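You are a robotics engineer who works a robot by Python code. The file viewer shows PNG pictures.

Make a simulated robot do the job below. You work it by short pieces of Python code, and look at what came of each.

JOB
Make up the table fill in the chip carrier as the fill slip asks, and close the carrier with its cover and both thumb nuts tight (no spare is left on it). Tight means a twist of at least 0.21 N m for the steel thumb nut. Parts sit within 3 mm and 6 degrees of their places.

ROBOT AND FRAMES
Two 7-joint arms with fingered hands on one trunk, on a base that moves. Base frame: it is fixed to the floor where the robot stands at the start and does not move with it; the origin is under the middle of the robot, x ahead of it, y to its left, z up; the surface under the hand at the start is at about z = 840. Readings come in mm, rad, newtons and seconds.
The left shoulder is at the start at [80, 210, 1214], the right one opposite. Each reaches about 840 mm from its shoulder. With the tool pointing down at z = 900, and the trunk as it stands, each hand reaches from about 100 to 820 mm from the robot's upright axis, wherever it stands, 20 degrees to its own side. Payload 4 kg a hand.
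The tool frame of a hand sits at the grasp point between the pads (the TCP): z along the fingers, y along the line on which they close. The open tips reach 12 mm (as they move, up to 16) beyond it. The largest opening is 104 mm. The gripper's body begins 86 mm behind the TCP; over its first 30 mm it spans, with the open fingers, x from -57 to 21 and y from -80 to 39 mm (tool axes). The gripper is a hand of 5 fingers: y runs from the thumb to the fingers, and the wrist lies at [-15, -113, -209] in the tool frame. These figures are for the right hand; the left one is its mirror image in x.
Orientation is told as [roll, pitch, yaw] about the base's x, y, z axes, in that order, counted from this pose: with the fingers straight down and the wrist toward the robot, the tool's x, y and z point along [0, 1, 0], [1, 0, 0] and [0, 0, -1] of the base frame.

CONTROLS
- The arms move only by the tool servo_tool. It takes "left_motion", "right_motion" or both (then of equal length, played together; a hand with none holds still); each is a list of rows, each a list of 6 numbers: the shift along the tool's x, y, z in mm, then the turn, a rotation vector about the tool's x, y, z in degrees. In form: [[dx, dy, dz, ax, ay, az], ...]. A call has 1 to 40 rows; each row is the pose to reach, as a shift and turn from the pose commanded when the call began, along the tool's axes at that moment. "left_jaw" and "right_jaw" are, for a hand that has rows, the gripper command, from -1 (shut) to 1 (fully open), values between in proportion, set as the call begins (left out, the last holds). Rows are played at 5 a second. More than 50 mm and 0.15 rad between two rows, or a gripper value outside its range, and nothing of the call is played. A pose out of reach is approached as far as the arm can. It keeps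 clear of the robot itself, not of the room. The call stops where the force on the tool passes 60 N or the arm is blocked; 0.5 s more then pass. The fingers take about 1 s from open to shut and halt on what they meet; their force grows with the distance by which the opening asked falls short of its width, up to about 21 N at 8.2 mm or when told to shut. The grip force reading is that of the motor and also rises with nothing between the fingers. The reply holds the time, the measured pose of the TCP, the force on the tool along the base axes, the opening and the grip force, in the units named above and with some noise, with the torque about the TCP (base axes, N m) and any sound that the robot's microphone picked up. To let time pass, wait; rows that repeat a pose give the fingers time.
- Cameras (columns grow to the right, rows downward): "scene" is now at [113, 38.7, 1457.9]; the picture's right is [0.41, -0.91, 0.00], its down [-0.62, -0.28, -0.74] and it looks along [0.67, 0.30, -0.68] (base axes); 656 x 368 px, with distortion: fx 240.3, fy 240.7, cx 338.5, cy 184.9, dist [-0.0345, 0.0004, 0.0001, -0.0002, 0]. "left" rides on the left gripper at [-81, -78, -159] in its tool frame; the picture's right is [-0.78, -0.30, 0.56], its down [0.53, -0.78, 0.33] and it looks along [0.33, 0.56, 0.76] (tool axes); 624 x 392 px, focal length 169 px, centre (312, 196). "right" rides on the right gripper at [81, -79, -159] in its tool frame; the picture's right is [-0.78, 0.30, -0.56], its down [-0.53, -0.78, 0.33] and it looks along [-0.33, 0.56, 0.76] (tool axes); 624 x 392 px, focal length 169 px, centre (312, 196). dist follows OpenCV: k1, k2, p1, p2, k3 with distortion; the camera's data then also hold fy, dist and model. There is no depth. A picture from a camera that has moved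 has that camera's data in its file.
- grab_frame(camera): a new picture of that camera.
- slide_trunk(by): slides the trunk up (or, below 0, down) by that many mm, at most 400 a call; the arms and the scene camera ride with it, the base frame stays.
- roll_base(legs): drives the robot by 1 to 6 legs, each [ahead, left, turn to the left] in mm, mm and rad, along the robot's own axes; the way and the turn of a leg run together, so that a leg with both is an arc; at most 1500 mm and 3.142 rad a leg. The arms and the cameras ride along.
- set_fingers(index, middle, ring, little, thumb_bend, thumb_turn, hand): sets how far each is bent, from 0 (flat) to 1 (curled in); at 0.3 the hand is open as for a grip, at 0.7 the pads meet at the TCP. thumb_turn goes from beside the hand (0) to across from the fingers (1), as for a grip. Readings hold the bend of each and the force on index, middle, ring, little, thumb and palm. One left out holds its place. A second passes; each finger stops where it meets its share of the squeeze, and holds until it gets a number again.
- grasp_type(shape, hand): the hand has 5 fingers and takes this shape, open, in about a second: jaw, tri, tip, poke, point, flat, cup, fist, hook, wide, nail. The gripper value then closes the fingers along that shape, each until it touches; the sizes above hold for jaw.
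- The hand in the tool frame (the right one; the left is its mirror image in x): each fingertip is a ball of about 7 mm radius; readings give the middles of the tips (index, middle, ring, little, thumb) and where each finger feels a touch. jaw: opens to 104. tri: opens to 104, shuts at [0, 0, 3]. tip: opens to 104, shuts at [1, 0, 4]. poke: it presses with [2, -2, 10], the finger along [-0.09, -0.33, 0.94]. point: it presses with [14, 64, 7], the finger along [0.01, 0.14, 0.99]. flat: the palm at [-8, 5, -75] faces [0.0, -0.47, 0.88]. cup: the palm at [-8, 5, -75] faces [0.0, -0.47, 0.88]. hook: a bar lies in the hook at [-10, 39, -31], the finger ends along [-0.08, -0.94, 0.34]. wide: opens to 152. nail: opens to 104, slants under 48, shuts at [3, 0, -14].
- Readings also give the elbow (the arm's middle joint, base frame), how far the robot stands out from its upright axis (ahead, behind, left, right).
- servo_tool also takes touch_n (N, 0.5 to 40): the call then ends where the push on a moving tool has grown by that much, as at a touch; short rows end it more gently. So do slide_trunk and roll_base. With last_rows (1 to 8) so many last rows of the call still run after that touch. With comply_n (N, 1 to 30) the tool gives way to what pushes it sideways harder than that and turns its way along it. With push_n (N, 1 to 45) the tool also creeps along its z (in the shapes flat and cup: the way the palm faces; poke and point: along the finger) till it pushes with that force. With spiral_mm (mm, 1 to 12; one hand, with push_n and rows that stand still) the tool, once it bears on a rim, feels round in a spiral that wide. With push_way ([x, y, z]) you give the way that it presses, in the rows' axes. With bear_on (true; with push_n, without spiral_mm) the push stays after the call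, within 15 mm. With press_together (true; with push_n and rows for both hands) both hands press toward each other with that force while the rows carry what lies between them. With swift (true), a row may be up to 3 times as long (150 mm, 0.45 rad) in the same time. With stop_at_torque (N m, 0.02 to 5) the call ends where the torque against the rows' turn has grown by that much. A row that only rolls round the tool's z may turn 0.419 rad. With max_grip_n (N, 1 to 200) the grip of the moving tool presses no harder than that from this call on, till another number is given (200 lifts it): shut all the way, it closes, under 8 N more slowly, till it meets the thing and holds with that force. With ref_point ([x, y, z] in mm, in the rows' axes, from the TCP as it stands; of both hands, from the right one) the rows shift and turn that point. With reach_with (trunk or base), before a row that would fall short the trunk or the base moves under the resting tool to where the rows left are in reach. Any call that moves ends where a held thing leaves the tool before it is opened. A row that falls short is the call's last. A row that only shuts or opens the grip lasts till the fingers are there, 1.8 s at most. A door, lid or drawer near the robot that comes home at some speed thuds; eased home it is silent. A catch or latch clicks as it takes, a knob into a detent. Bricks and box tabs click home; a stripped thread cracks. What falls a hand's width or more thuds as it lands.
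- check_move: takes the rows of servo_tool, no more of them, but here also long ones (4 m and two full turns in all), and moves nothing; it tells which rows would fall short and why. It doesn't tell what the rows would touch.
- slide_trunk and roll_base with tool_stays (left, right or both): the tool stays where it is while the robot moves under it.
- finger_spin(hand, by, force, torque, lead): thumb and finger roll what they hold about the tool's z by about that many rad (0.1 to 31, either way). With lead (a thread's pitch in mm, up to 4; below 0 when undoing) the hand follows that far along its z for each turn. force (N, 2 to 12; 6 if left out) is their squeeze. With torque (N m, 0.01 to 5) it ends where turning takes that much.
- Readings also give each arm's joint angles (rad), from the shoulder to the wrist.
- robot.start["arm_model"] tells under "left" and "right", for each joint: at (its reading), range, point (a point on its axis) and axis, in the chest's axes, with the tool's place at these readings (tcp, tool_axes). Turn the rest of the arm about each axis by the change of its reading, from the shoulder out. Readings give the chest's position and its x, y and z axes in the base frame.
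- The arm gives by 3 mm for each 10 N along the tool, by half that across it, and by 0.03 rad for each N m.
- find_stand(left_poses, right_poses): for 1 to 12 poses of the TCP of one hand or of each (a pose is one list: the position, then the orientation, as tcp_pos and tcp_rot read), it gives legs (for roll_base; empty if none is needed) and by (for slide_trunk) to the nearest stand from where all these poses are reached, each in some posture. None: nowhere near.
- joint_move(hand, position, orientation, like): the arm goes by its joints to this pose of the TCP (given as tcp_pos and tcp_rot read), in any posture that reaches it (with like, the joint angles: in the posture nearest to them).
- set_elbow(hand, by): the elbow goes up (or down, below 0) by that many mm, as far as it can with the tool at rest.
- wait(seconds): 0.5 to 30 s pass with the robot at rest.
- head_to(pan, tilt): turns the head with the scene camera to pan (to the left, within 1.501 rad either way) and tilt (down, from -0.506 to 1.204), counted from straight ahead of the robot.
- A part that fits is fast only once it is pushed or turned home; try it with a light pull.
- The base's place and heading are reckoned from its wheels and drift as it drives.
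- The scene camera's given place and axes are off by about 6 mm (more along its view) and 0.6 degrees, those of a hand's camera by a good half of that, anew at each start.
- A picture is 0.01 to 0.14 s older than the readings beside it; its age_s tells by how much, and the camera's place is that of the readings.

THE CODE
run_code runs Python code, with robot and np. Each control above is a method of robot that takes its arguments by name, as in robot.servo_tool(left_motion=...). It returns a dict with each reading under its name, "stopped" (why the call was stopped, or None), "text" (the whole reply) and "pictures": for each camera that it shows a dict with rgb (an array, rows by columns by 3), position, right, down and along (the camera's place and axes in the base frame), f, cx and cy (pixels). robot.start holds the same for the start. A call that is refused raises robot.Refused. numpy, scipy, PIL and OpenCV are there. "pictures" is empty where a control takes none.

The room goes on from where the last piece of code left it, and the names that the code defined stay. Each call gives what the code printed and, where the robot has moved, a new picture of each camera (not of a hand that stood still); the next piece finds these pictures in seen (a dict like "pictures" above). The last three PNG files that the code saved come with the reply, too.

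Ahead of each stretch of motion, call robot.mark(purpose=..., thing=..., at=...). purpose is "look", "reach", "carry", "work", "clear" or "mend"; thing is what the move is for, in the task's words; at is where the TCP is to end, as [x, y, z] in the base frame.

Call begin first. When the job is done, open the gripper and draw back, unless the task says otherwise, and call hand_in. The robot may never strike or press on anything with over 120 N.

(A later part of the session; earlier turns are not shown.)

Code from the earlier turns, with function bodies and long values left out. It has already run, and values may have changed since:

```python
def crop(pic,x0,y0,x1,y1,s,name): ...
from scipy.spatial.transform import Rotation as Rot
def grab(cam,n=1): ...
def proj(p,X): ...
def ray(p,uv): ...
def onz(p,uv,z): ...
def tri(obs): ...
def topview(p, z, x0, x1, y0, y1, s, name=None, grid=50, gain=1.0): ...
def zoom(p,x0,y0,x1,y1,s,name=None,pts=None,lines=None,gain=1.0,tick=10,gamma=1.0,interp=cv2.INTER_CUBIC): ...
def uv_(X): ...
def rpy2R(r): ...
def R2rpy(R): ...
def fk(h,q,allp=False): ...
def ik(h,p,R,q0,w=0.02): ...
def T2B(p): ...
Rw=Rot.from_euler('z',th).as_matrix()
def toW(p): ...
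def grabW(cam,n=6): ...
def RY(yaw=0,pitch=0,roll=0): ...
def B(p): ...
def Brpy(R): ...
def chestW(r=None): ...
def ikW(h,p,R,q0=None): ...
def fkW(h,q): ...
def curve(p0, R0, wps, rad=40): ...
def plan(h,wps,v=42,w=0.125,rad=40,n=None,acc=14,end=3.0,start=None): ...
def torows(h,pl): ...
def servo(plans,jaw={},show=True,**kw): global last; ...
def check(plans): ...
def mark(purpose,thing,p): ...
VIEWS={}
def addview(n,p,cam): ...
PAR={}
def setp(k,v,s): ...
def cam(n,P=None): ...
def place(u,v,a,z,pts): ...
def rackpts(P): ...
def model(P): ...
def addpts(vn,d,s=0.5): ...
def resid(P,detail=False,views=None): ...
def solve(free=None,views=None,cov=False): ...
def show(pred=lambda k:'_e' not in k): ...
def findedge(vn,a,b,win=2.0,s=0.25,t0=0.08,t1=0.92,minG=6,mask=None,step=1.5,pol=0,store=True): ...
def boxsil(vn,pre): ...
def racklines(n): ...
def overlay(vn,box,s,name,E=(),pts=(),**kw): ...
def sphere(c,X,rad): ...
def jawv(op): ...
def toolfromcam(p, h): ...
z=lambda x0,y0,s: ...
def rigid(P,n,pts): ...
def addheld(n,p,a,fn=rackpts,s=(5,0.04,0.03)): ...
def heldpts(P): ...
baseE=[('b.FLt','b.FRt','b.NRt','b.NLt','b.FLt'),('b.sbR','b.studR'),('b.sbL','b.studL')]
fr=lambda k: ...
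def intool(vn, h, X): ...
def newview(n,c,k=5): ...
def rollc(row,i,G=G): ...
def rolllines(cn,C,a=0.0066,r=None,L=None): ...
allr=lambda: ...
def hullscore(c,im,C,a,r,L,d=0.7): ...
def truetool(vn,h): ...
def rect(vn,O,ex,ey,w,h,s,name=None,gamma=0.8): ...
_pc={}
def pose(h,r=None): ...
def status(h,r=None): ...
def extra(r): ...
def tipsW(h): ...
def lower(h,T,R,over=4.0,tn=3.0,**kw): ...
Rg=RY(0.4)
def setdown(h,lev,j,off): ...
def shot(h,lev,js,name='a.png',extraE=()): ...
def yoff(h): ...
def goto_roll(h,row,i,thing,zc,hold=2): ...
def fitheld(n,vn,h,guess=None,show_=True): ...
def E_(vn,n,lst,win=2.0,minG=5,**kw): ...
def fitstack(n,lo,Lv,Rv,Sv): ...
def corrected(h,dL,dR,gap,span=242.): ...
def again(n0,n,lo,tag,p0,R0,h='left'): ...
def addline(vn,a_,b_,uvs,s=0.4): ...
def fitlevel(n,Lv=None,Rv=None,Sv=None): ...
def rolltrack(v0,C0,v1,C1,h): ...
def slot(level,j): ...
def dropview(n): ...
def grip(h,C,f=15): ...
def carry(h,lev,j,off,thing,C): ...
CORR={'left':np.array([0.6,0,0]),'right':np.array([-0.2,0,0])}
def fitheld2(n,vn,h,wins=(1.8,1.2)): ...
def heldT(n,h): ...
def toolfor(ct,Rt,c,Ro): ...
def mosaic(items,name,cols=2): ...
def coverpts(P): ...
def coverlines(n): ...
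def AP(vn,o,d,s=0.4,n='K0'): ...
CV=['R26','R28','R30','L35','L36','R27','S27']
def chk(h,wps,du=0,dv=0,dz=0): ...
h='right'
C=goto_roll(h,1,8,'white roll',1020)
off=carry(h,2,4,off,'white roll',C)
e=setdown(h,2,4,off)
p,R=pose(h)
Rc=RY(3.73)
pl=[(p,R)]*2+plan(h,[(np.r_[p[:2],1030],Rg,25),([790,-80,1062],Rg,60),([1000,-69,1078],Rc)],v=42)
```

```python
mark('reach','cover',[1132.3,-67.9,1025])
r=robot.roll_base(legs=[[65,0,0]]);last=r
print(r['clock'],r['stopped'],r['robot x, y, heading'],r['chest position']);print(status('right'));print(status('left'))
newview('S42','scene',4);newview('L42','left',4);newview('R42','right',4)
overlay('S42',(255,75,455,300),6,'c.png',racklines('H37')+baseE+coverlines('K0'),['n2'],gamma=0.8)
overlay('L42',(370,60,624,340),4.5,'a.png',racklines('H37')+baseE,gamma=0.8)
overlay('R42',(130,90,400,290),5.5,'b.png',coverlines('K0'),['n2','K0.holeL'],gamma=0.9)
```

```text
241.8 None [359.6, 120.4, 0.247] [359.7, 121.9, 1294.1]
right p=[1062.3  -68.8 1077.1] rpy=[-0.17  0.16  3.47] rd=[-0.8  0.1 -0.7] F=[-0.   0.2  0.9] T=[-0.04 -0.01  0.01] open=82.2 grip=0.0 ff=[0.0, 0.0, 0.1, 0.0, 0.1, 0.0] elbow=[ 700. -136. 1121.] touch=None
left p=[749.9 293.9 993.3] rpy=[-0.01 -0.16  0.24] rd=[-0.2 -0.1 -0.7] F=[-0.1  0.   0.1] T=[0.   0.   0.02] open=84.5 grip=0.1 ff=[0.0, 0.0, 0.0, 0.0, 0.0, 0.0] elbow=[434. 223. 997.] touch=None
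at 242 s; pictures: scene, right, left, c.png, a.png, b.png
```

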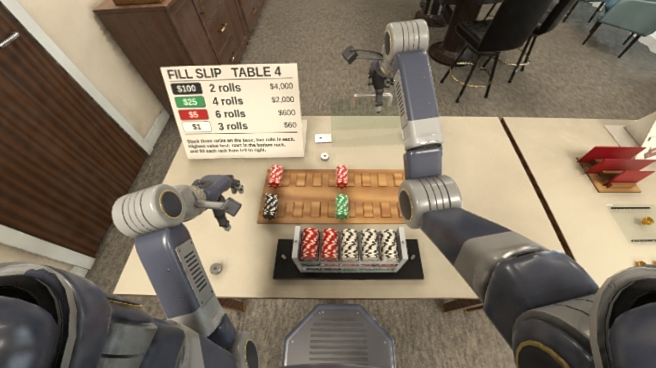

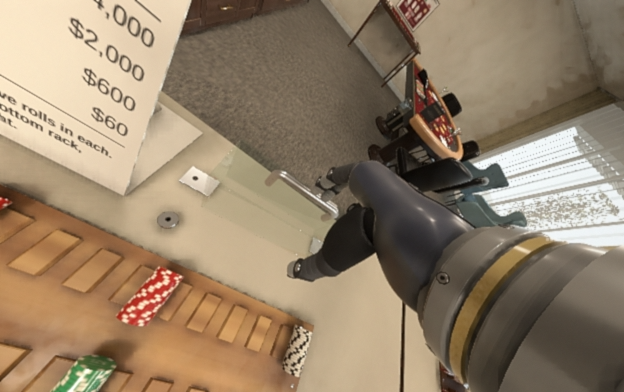

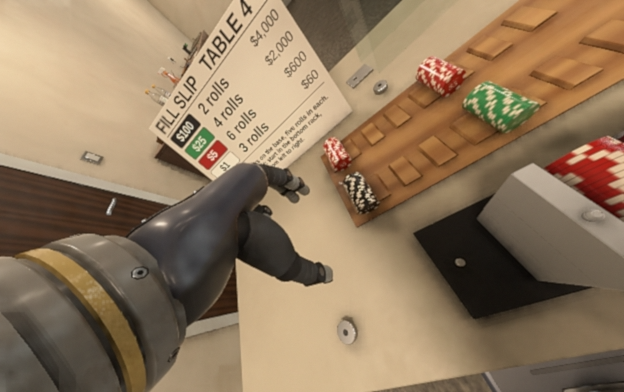

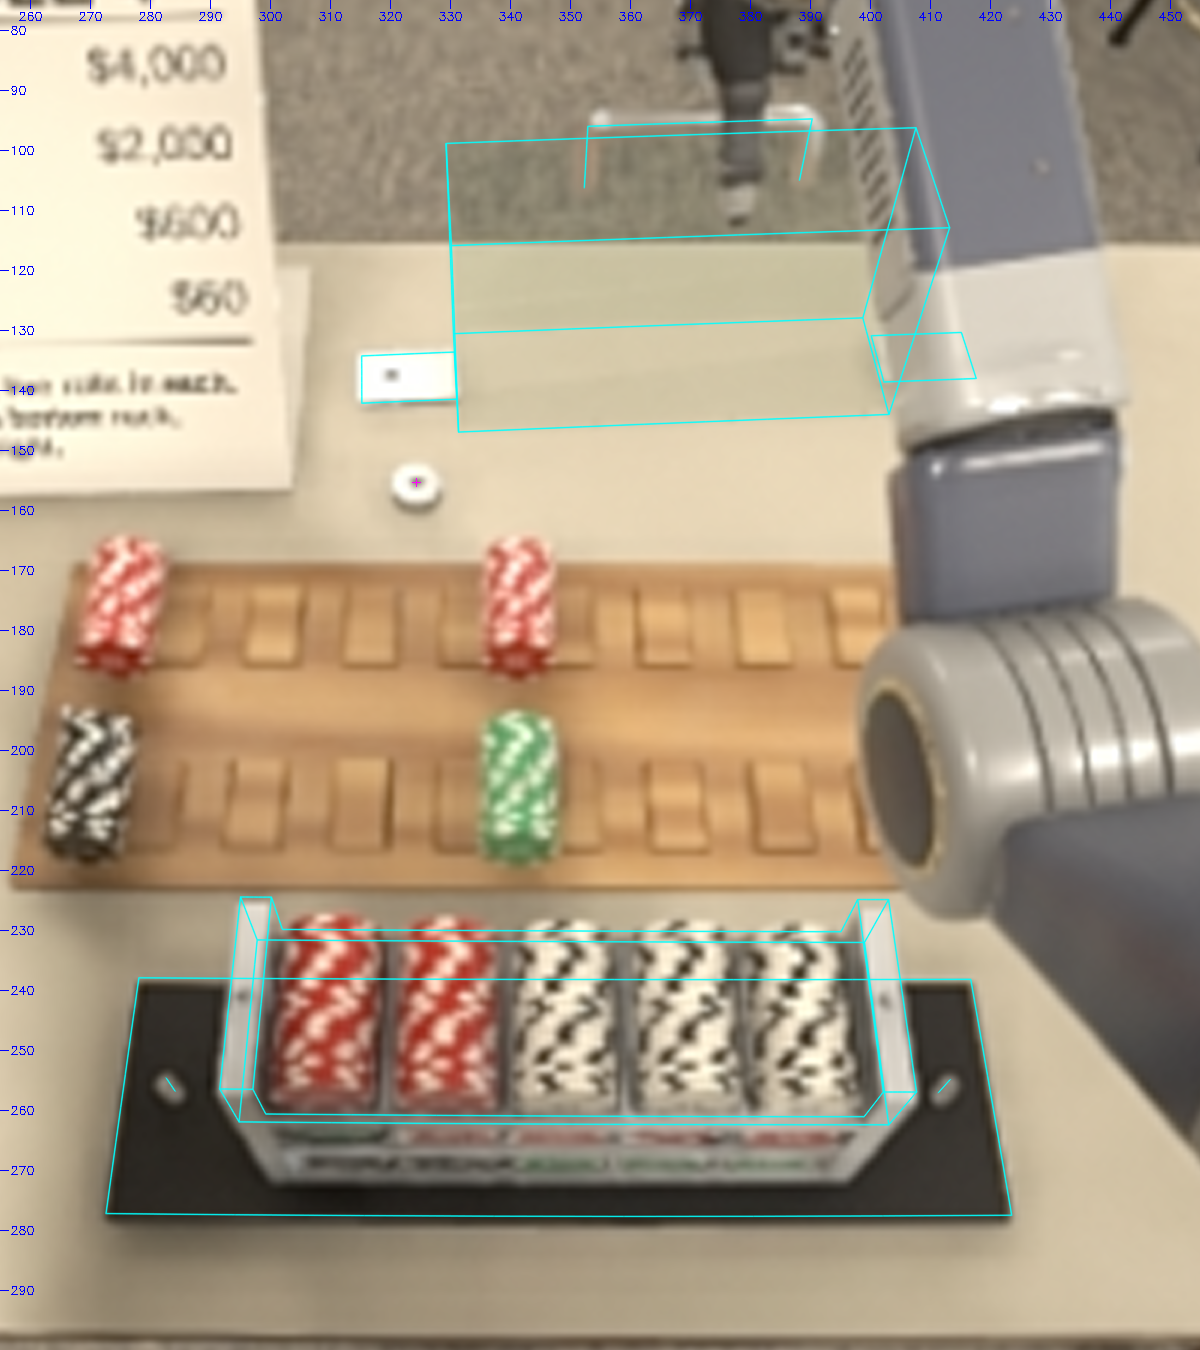

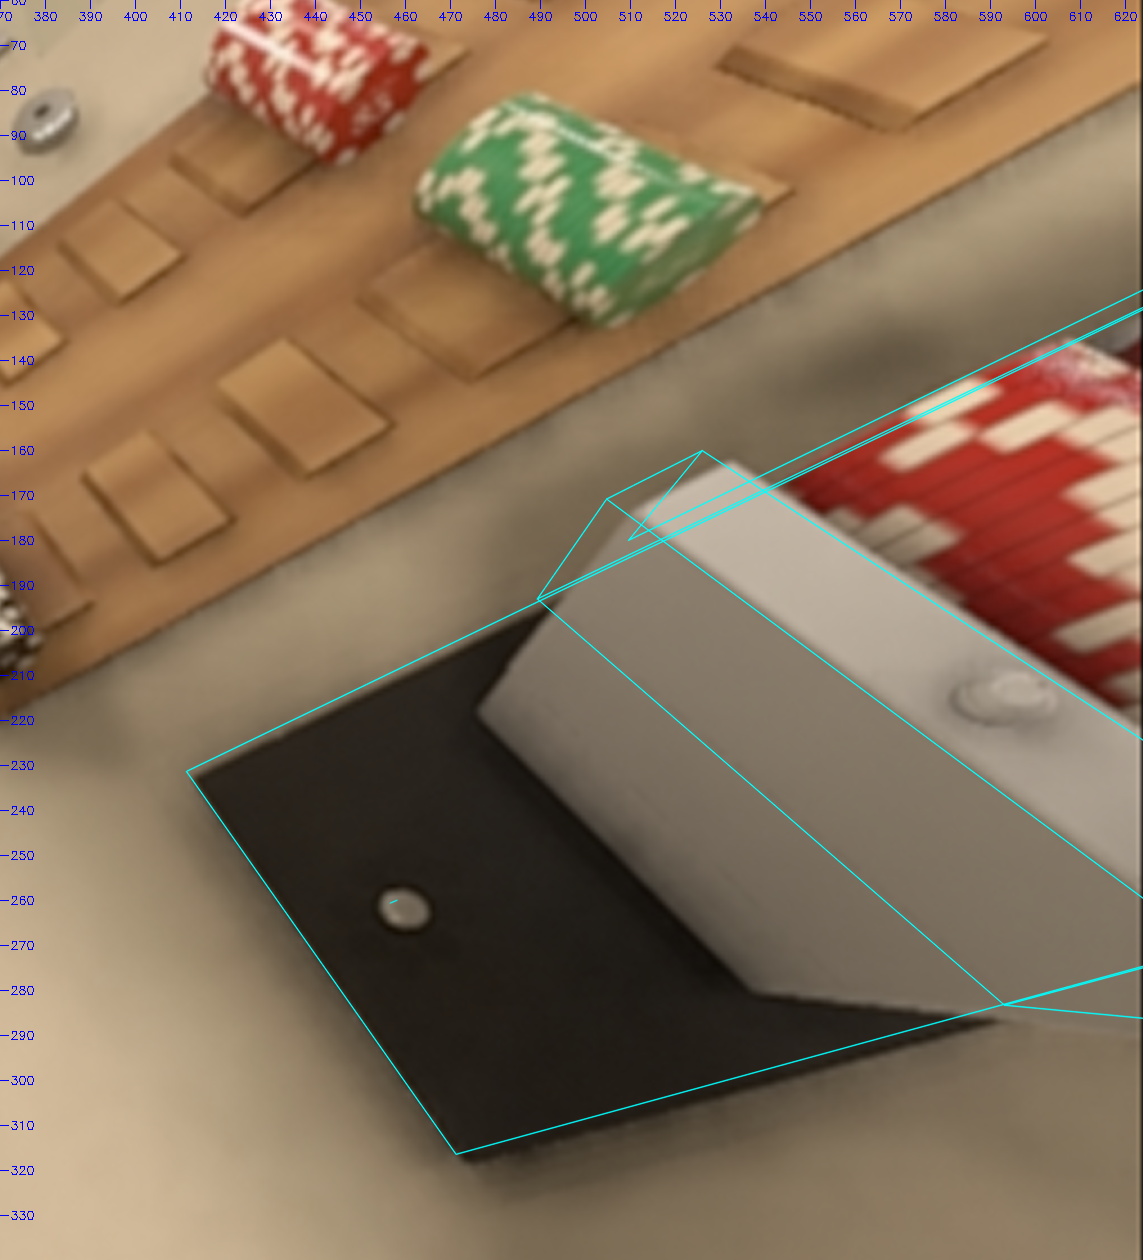

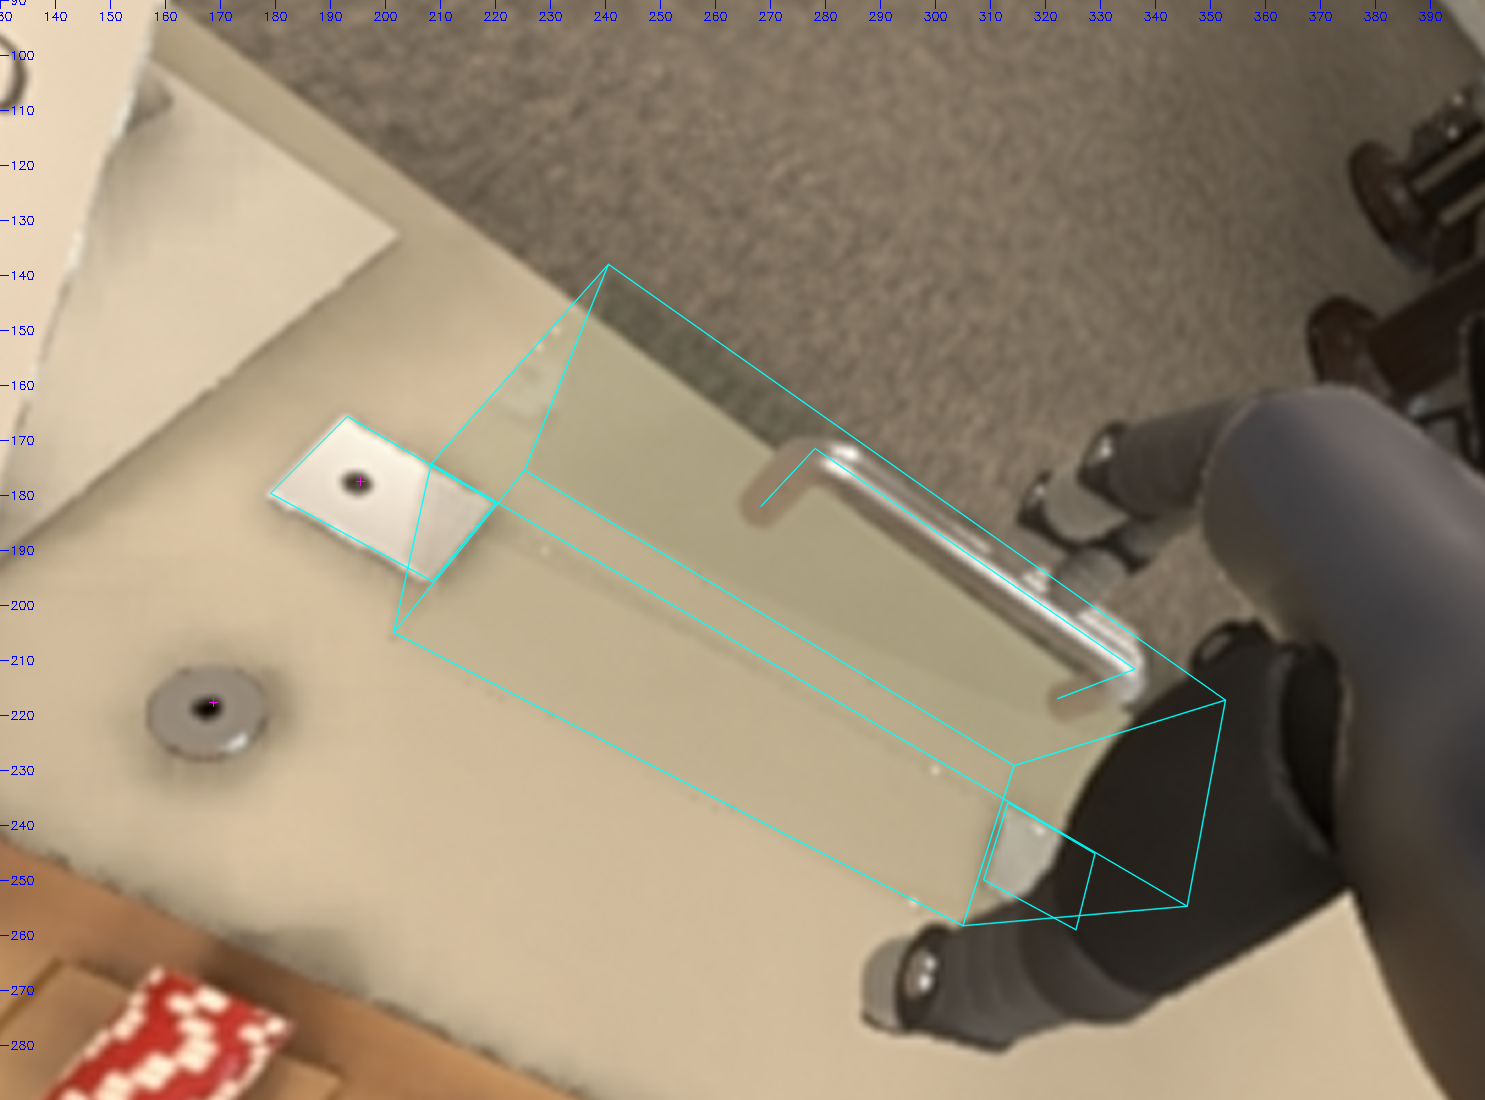

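```python
AP('R42',(130,90,5.5),dict(holeL=(357,483),LFto=(346,415),LNto=(267,495),LNti=(430,582),LFti=(497,503),n2=(207,708),RNti=(982,882),RFti=(1006,803)))
AP('R42',(130,90,5.5),dict(LNb=(393,635),postL=(760,507),postR=(1063,703),LFt=(607,266)),0.9)
fl=z(370,60,4.5)
addpts('L42',{'b.FLt':fl(193,777),'b.NLt':fl(464,1161),'H37.LFot':fl(633,511),'H37.LFit':fl(732,459),'H6.LFob':fl(476,712),'H6.LNob':fl(754,993),'n2':fl(42,110)},0.5)
fs=z(255,75,6)
addpts('S42',{'n2':fs(415,483),'K0.holeL':fs(392,375),'H37.LFot':fs(241,898),'H37.RFot':fs(888,901)},0.5)
E_('S42','b',[('FRt','NRt',0.05,0.9),('FLt','NLt',0.05,0.9),('FLt','FRt',0.02,0.1),('NLb','NRb',0.05,0.95)],2.0,minG=25)
V42=['S42','L42','R42']
from scipy.optimize import least_squares
base42={v:{k:VIEWS[v][k].copy() for k in('position','right','down','along')} for v in V42}
def applyoff(x,p0):
    Rz=Rot.from_euler('z',x[2]).as_matrix();c=np.array([673.,7,0])
    return {'position':c+Rz@(p0['position']-c)+[x[0],x[1],0],**{k:Rz@p0[k] for k in('right','down','along')}}
def f_(x):
    for v in V42: VIEWS[v].update(applyoff(x,base42[v]))
    return resid(PAR,views=V42)
s_=least_squares(f_,[0,0,0],x_scale=[1,1,0.002],loss='soft_l1');OFF=s_.x;f_(OFF);print(OFF)
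def toW(p):
    p=dict(p)
    for k in('position','right','down','along'): p[k]=Rw.T@np.array(p[k])
    p.update(applyoff(OFF,p));return p
_pc.clear()
CV2=CV+V42
solve(lambda k:k.startswith(('c_','K0_','n2_','n_h')+tuple(v+'_' for v in CV2 if v!='L35')),views=CV2)
show(lambda k:k.startswith(('c_','K0_','n2_','n_h','n1_')))
for v,hh in(('L42','left'),('R42','right')): print(truetool(v,hh)[0]-pose(hh)[0],pose(hh)[0])
M=model(PAR);print(intool('R42','right',M['K0.bar']),M['K0.bar'])
overlay('R42',(130,90,400,290),5.5,'b.png',coverlines('K0'),['n2','K0.holeL'],gamma=0.9)
```

```text
[ 2.1   0.36 -0.  ]
n1_u=640.27(0.77)  n1_v=366.43(0.80)  n2_u=1030.46(0.80)  n2_v=86.71(0.40)  n_h=13.43(0.71)  c_w=42.54(0.96)  c_l=134.39(0.29)  c_h=147.73(0.68)  c_tz=5.32(0.63)  c_tw=20.45(0.22)  c_to=193.75(0.38)  c_hl=59.89(0.51)  c_hz=187.90(0.62)  c_hole=175.24(0.37)  K0_u=1133.33(0.86)  K0_v=-67.87(0.26)  K0_z=842.25(0.47)  K0_a=3.69(0.12)  K0_rx=0.00(0.05)  K0_ry=-0.01(0.06)
[ 0.54  0.46 -0.61] [752.23 294.23 993.35]
[-0.05  0.13 -0.26] [1064.31  -68.72 1077.13]
[-3.3  69.1  46.51] [1133.29  -67.88 1030.14]
at 242 s; pictures: b.png
```

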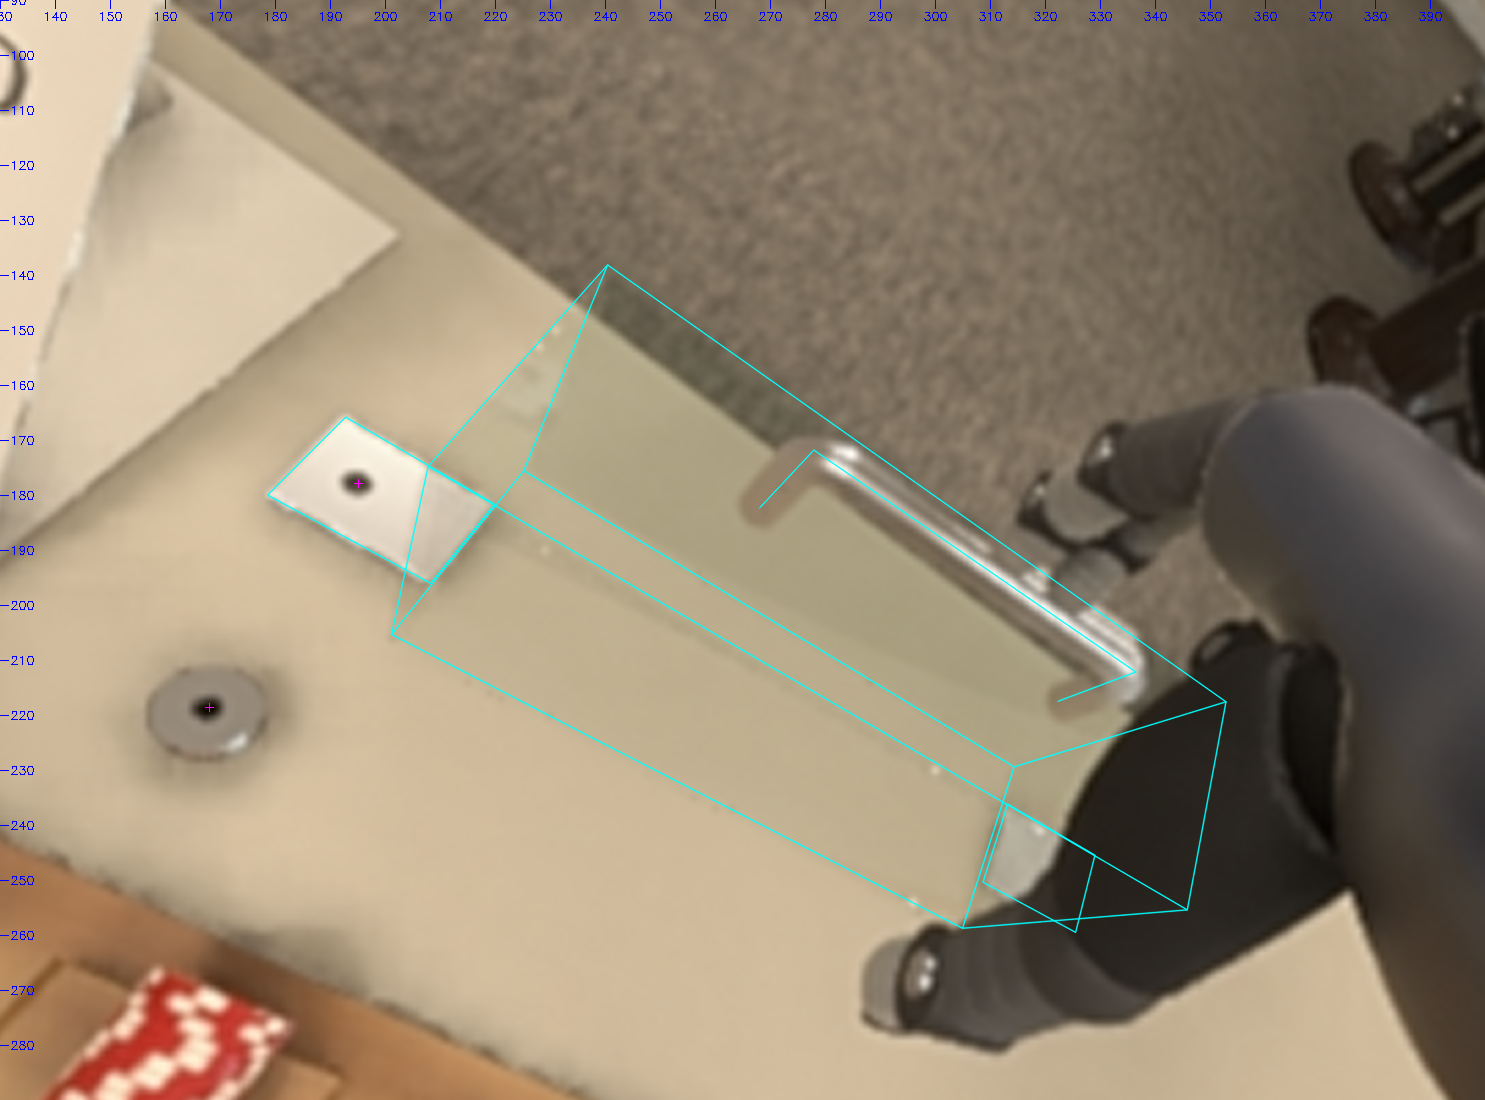

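```python
h='right';Rc=RY(3.7);gK=np.array([1133.8,-67.85,1025.0])
mark('reach','cover',gK)
pl=plan(h,[(gK+[0,0,45],Rc,25),(gK,Rc)],v=20,acc=7)
r=servo({h:pl},jaw={h:jawv(50)})
newview('R43','right',4);newview('S43','scene',4)
print(r['right_fingertips'],r['chest position'])
overlay('R43',(130,110,400,320),5.5,'b.png',coverlines('K0')+[sphere(cam('R43'),X,6.3) for X in tipsW('right')[[0,1,4]]],['n2','K0.holeL','K0.bar'],gamma=0.9)
```

```text
t 243.7 rows 8 stopped None 
  right p=[1133.5  -67.4 1025.1] rpy=[-0.22  0.2   3.49] rd=[-2.4  0.9 -1. ] F=[-1.1  0.5  0. ] T=[-0.01 -0.03 -0.03] open=49.1 grip=0.0 ff=[0.0, 0.0, 0.0, 0.0, 0.1, 0.1] elbow=[ 725. -137. 1168.] touch=None
[[8.3, 32.1, 3.2], [-8.5, 32.4, 3.5], [-25.5, -7.5, -54.4], [-36.6, -8.5, -60.6], [0.1, -33.4, 3.2]] [359.1, 120.7, 1294.9]
at 244 s; pictures: scene, right, b.png
```

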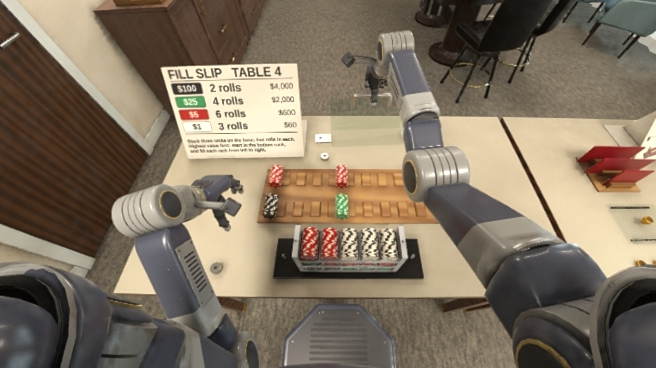

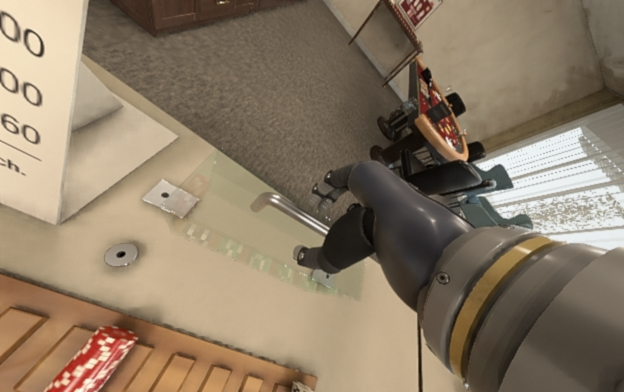

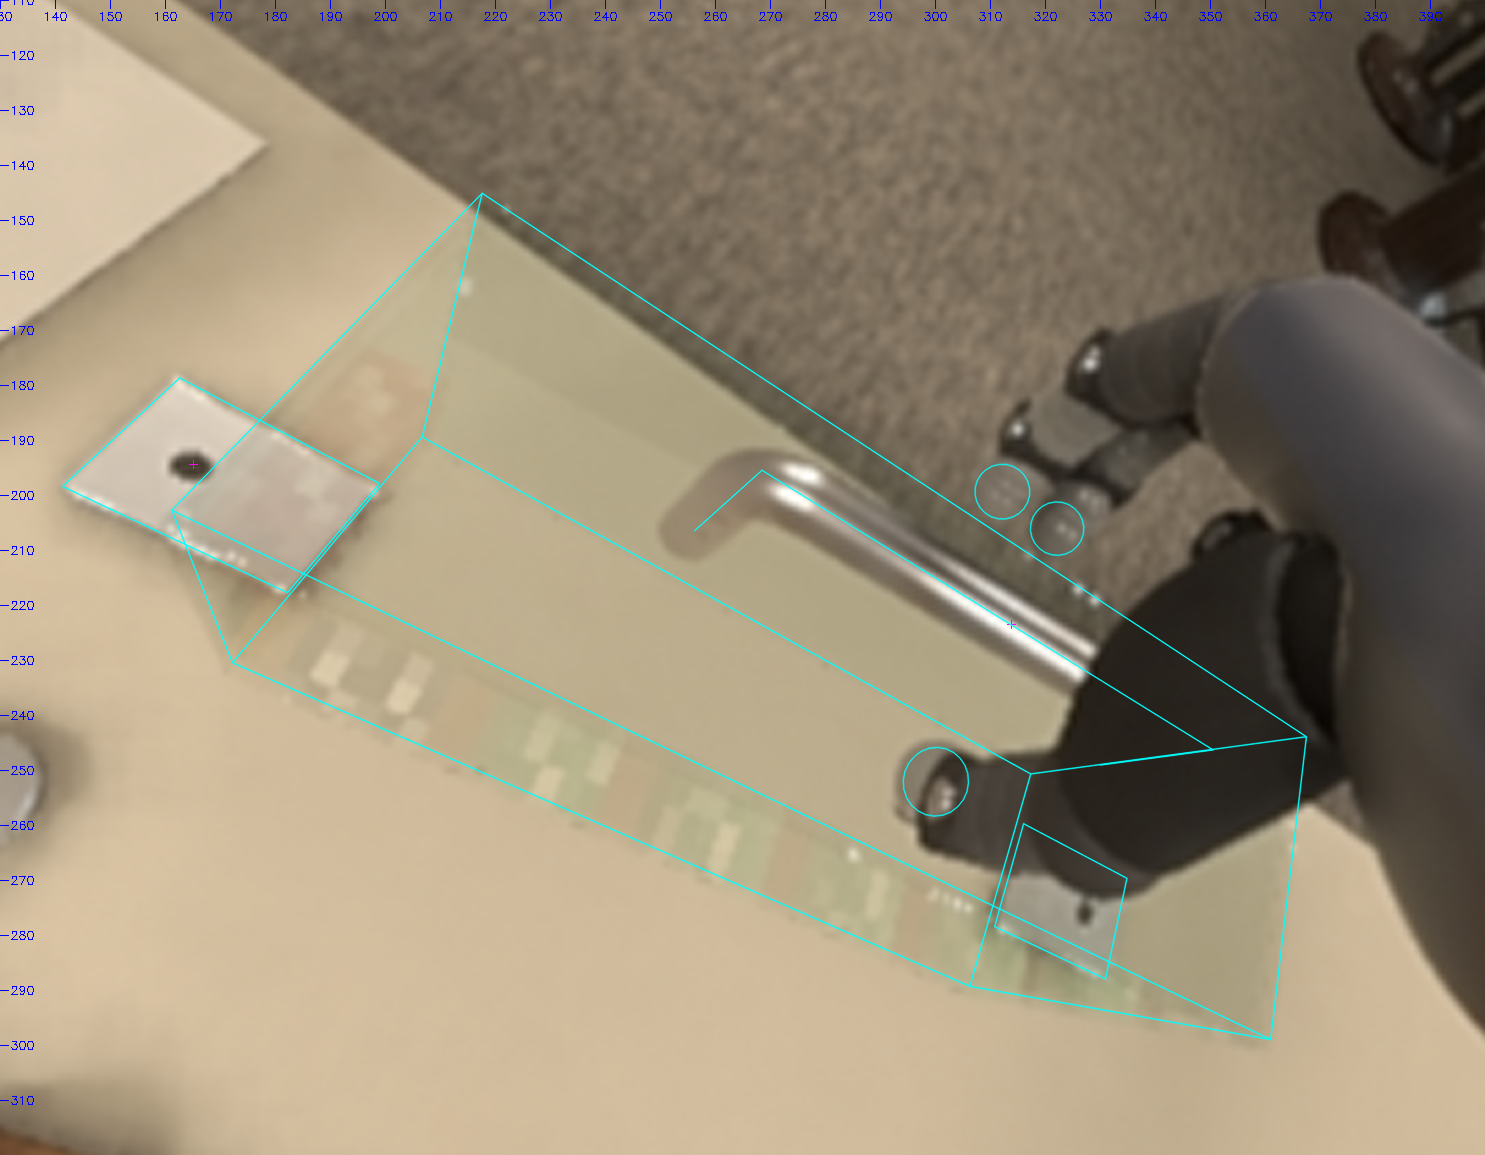

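```python
p,R=pose(h)
r=servo({h:[(p,R)]*2},jaw={h:-1},max_grip_n=18)
print(r['right_fingertips'],r['right_bend'])
newview('R44','right',4)
overlay('R44',(130,110,400,320),5.5,'b.png',coverlines('K0')+[sphere(cam('R44'),X,6.3) for X in tipsW('right')[[0,1,4]]],['n2','K0.holeL','K0.holeR','K0.bar'],gamma=0.9)
```

```text
t 247.2 rows 2 stopped None 
  right p=[1134.   -68.5 1022.9] rpy=[-0.15  0.29  3.54] rd=[-3.3  0.8  0.4] F=[-0.1  0.3 -3.1] T=[-0.01 -0.04  0.  ] open=6.0 grip=18.2 ff=[7.7, 7.5, 0.0, 0.1, 14.9, 0.0] elbow=[ 727. -134. 1167.] touch=[[8.1, 7.4, -1.1], [-7.6, 6.2, 0.1], None, None, [-0.1, -5.1, -1.8]]
[[8.6, 8.9, 2.8], [-7.2, 9.0, 3.4], [-25.5, -5.5, -65.3], [-37.1, -6.5, -69.9], [-0.1, -9.0, 2.4]] [0.69, 0.69, 1.0, 1.0, 0.68, 1.0]
at 247 s; pictures: scene, right, b.png
```

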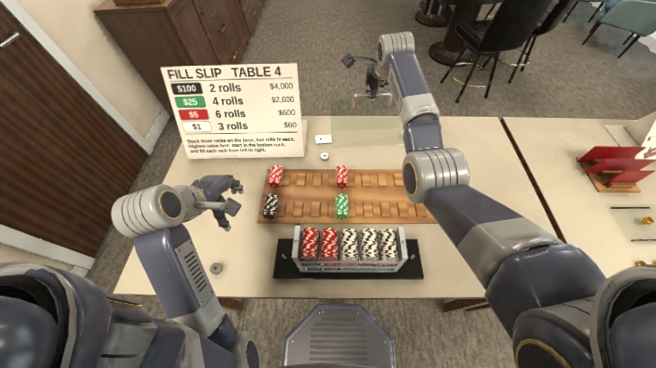

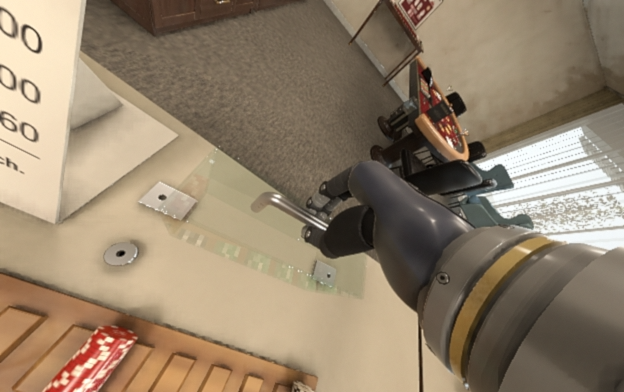

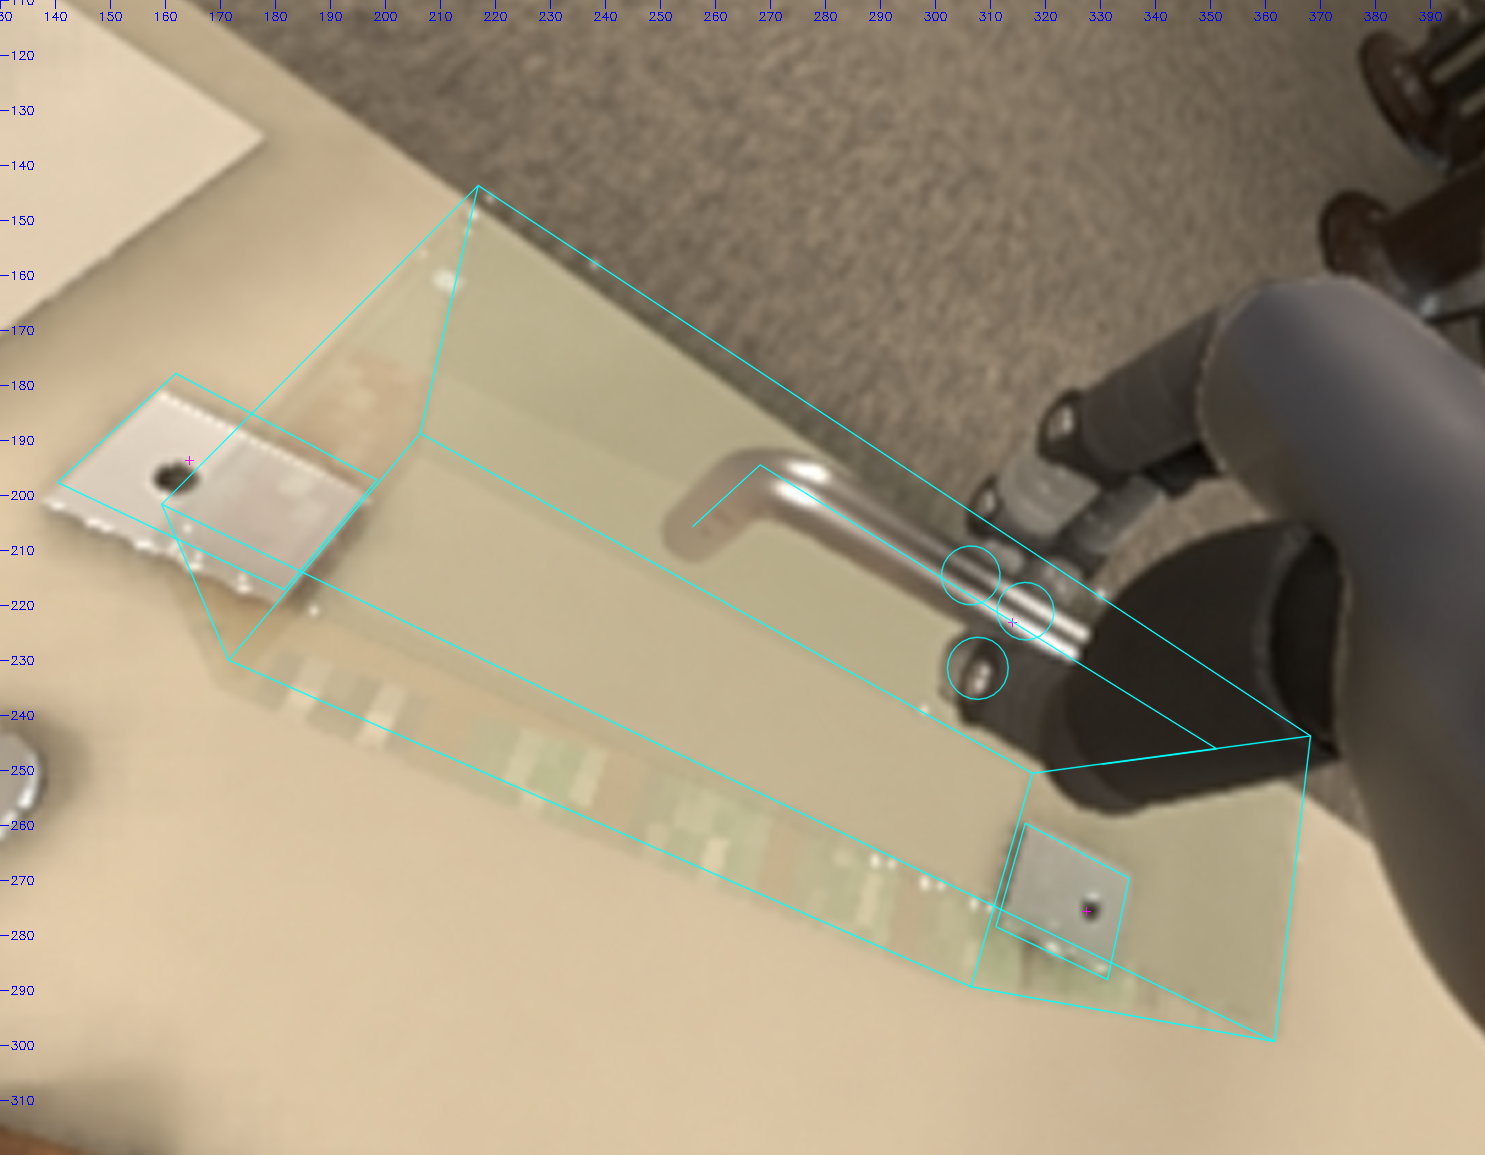

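```python
p,R=pose(h)
mark('carry','cover',[673.3,7.5,1034])
r=robot.slide_trunk(by=168);last=r
print(r['clock'],r['stopped'],r['chest position'],r['trunk travel left (down, up)']);print(status('right'));print(status('left'))
newview('R45','right',4);newview('S45','scene',4)
p,R=pose(h);addheld('K45',[1131.5,-68,p[2]+7-188],np.radians(4.3),fn=coverpts,s=(5,0.03,0.03))
overlay('R45',(130,110,400,320),5.5,'b.png',coverlines('K45'),['K45.holeL','K45.holeR','K45.bar'],gamma=0.9)
overlay('S45',(295,70,435,170),10,'c.png',coverlines('K45'),['K45.holeL','K45.holeR'],gamma=0.9)
```

```text
249.8 None [361.4, 121.9, 1462.5] [-838.0, 2.0]
right p=[1136.7  -67.4 1193.2] rpy=[-0.09  0.2   3.44] rd=[-4.2 -0.4 -1.7] F=[ 0.3  0.1 -7.8] T=[ 0.04 -0.02  0.03] open=6.0 grip=18.1 ff=[7.7, 7.2, 0.0, 0.0, 14.8, 0.0] elbow=[ 726. -137. 1334.] touch=[[7.8, 7.1, -0.4], [-7.3, 6.7, -0.4], None, None, [-0.2, -5.2, -2.3]]
left p=[ 754.3  295.9 1161.7] rpy=[ 0.01 -0.04  0.05] rd=[-2.4 -2.7 -1.9] F=[ 0.8 -0.3 -0.1] T=[ 0.02 -0.   -0.03] open=84.5 grip=0.2 ff=[0.0, 0.0, 0.0, 0.0, 0.1, 0.1] elbow=[ 434.  221. 1165.] touch=None
at 250 s; pictures: scene, right, left, b.png, c.png
```

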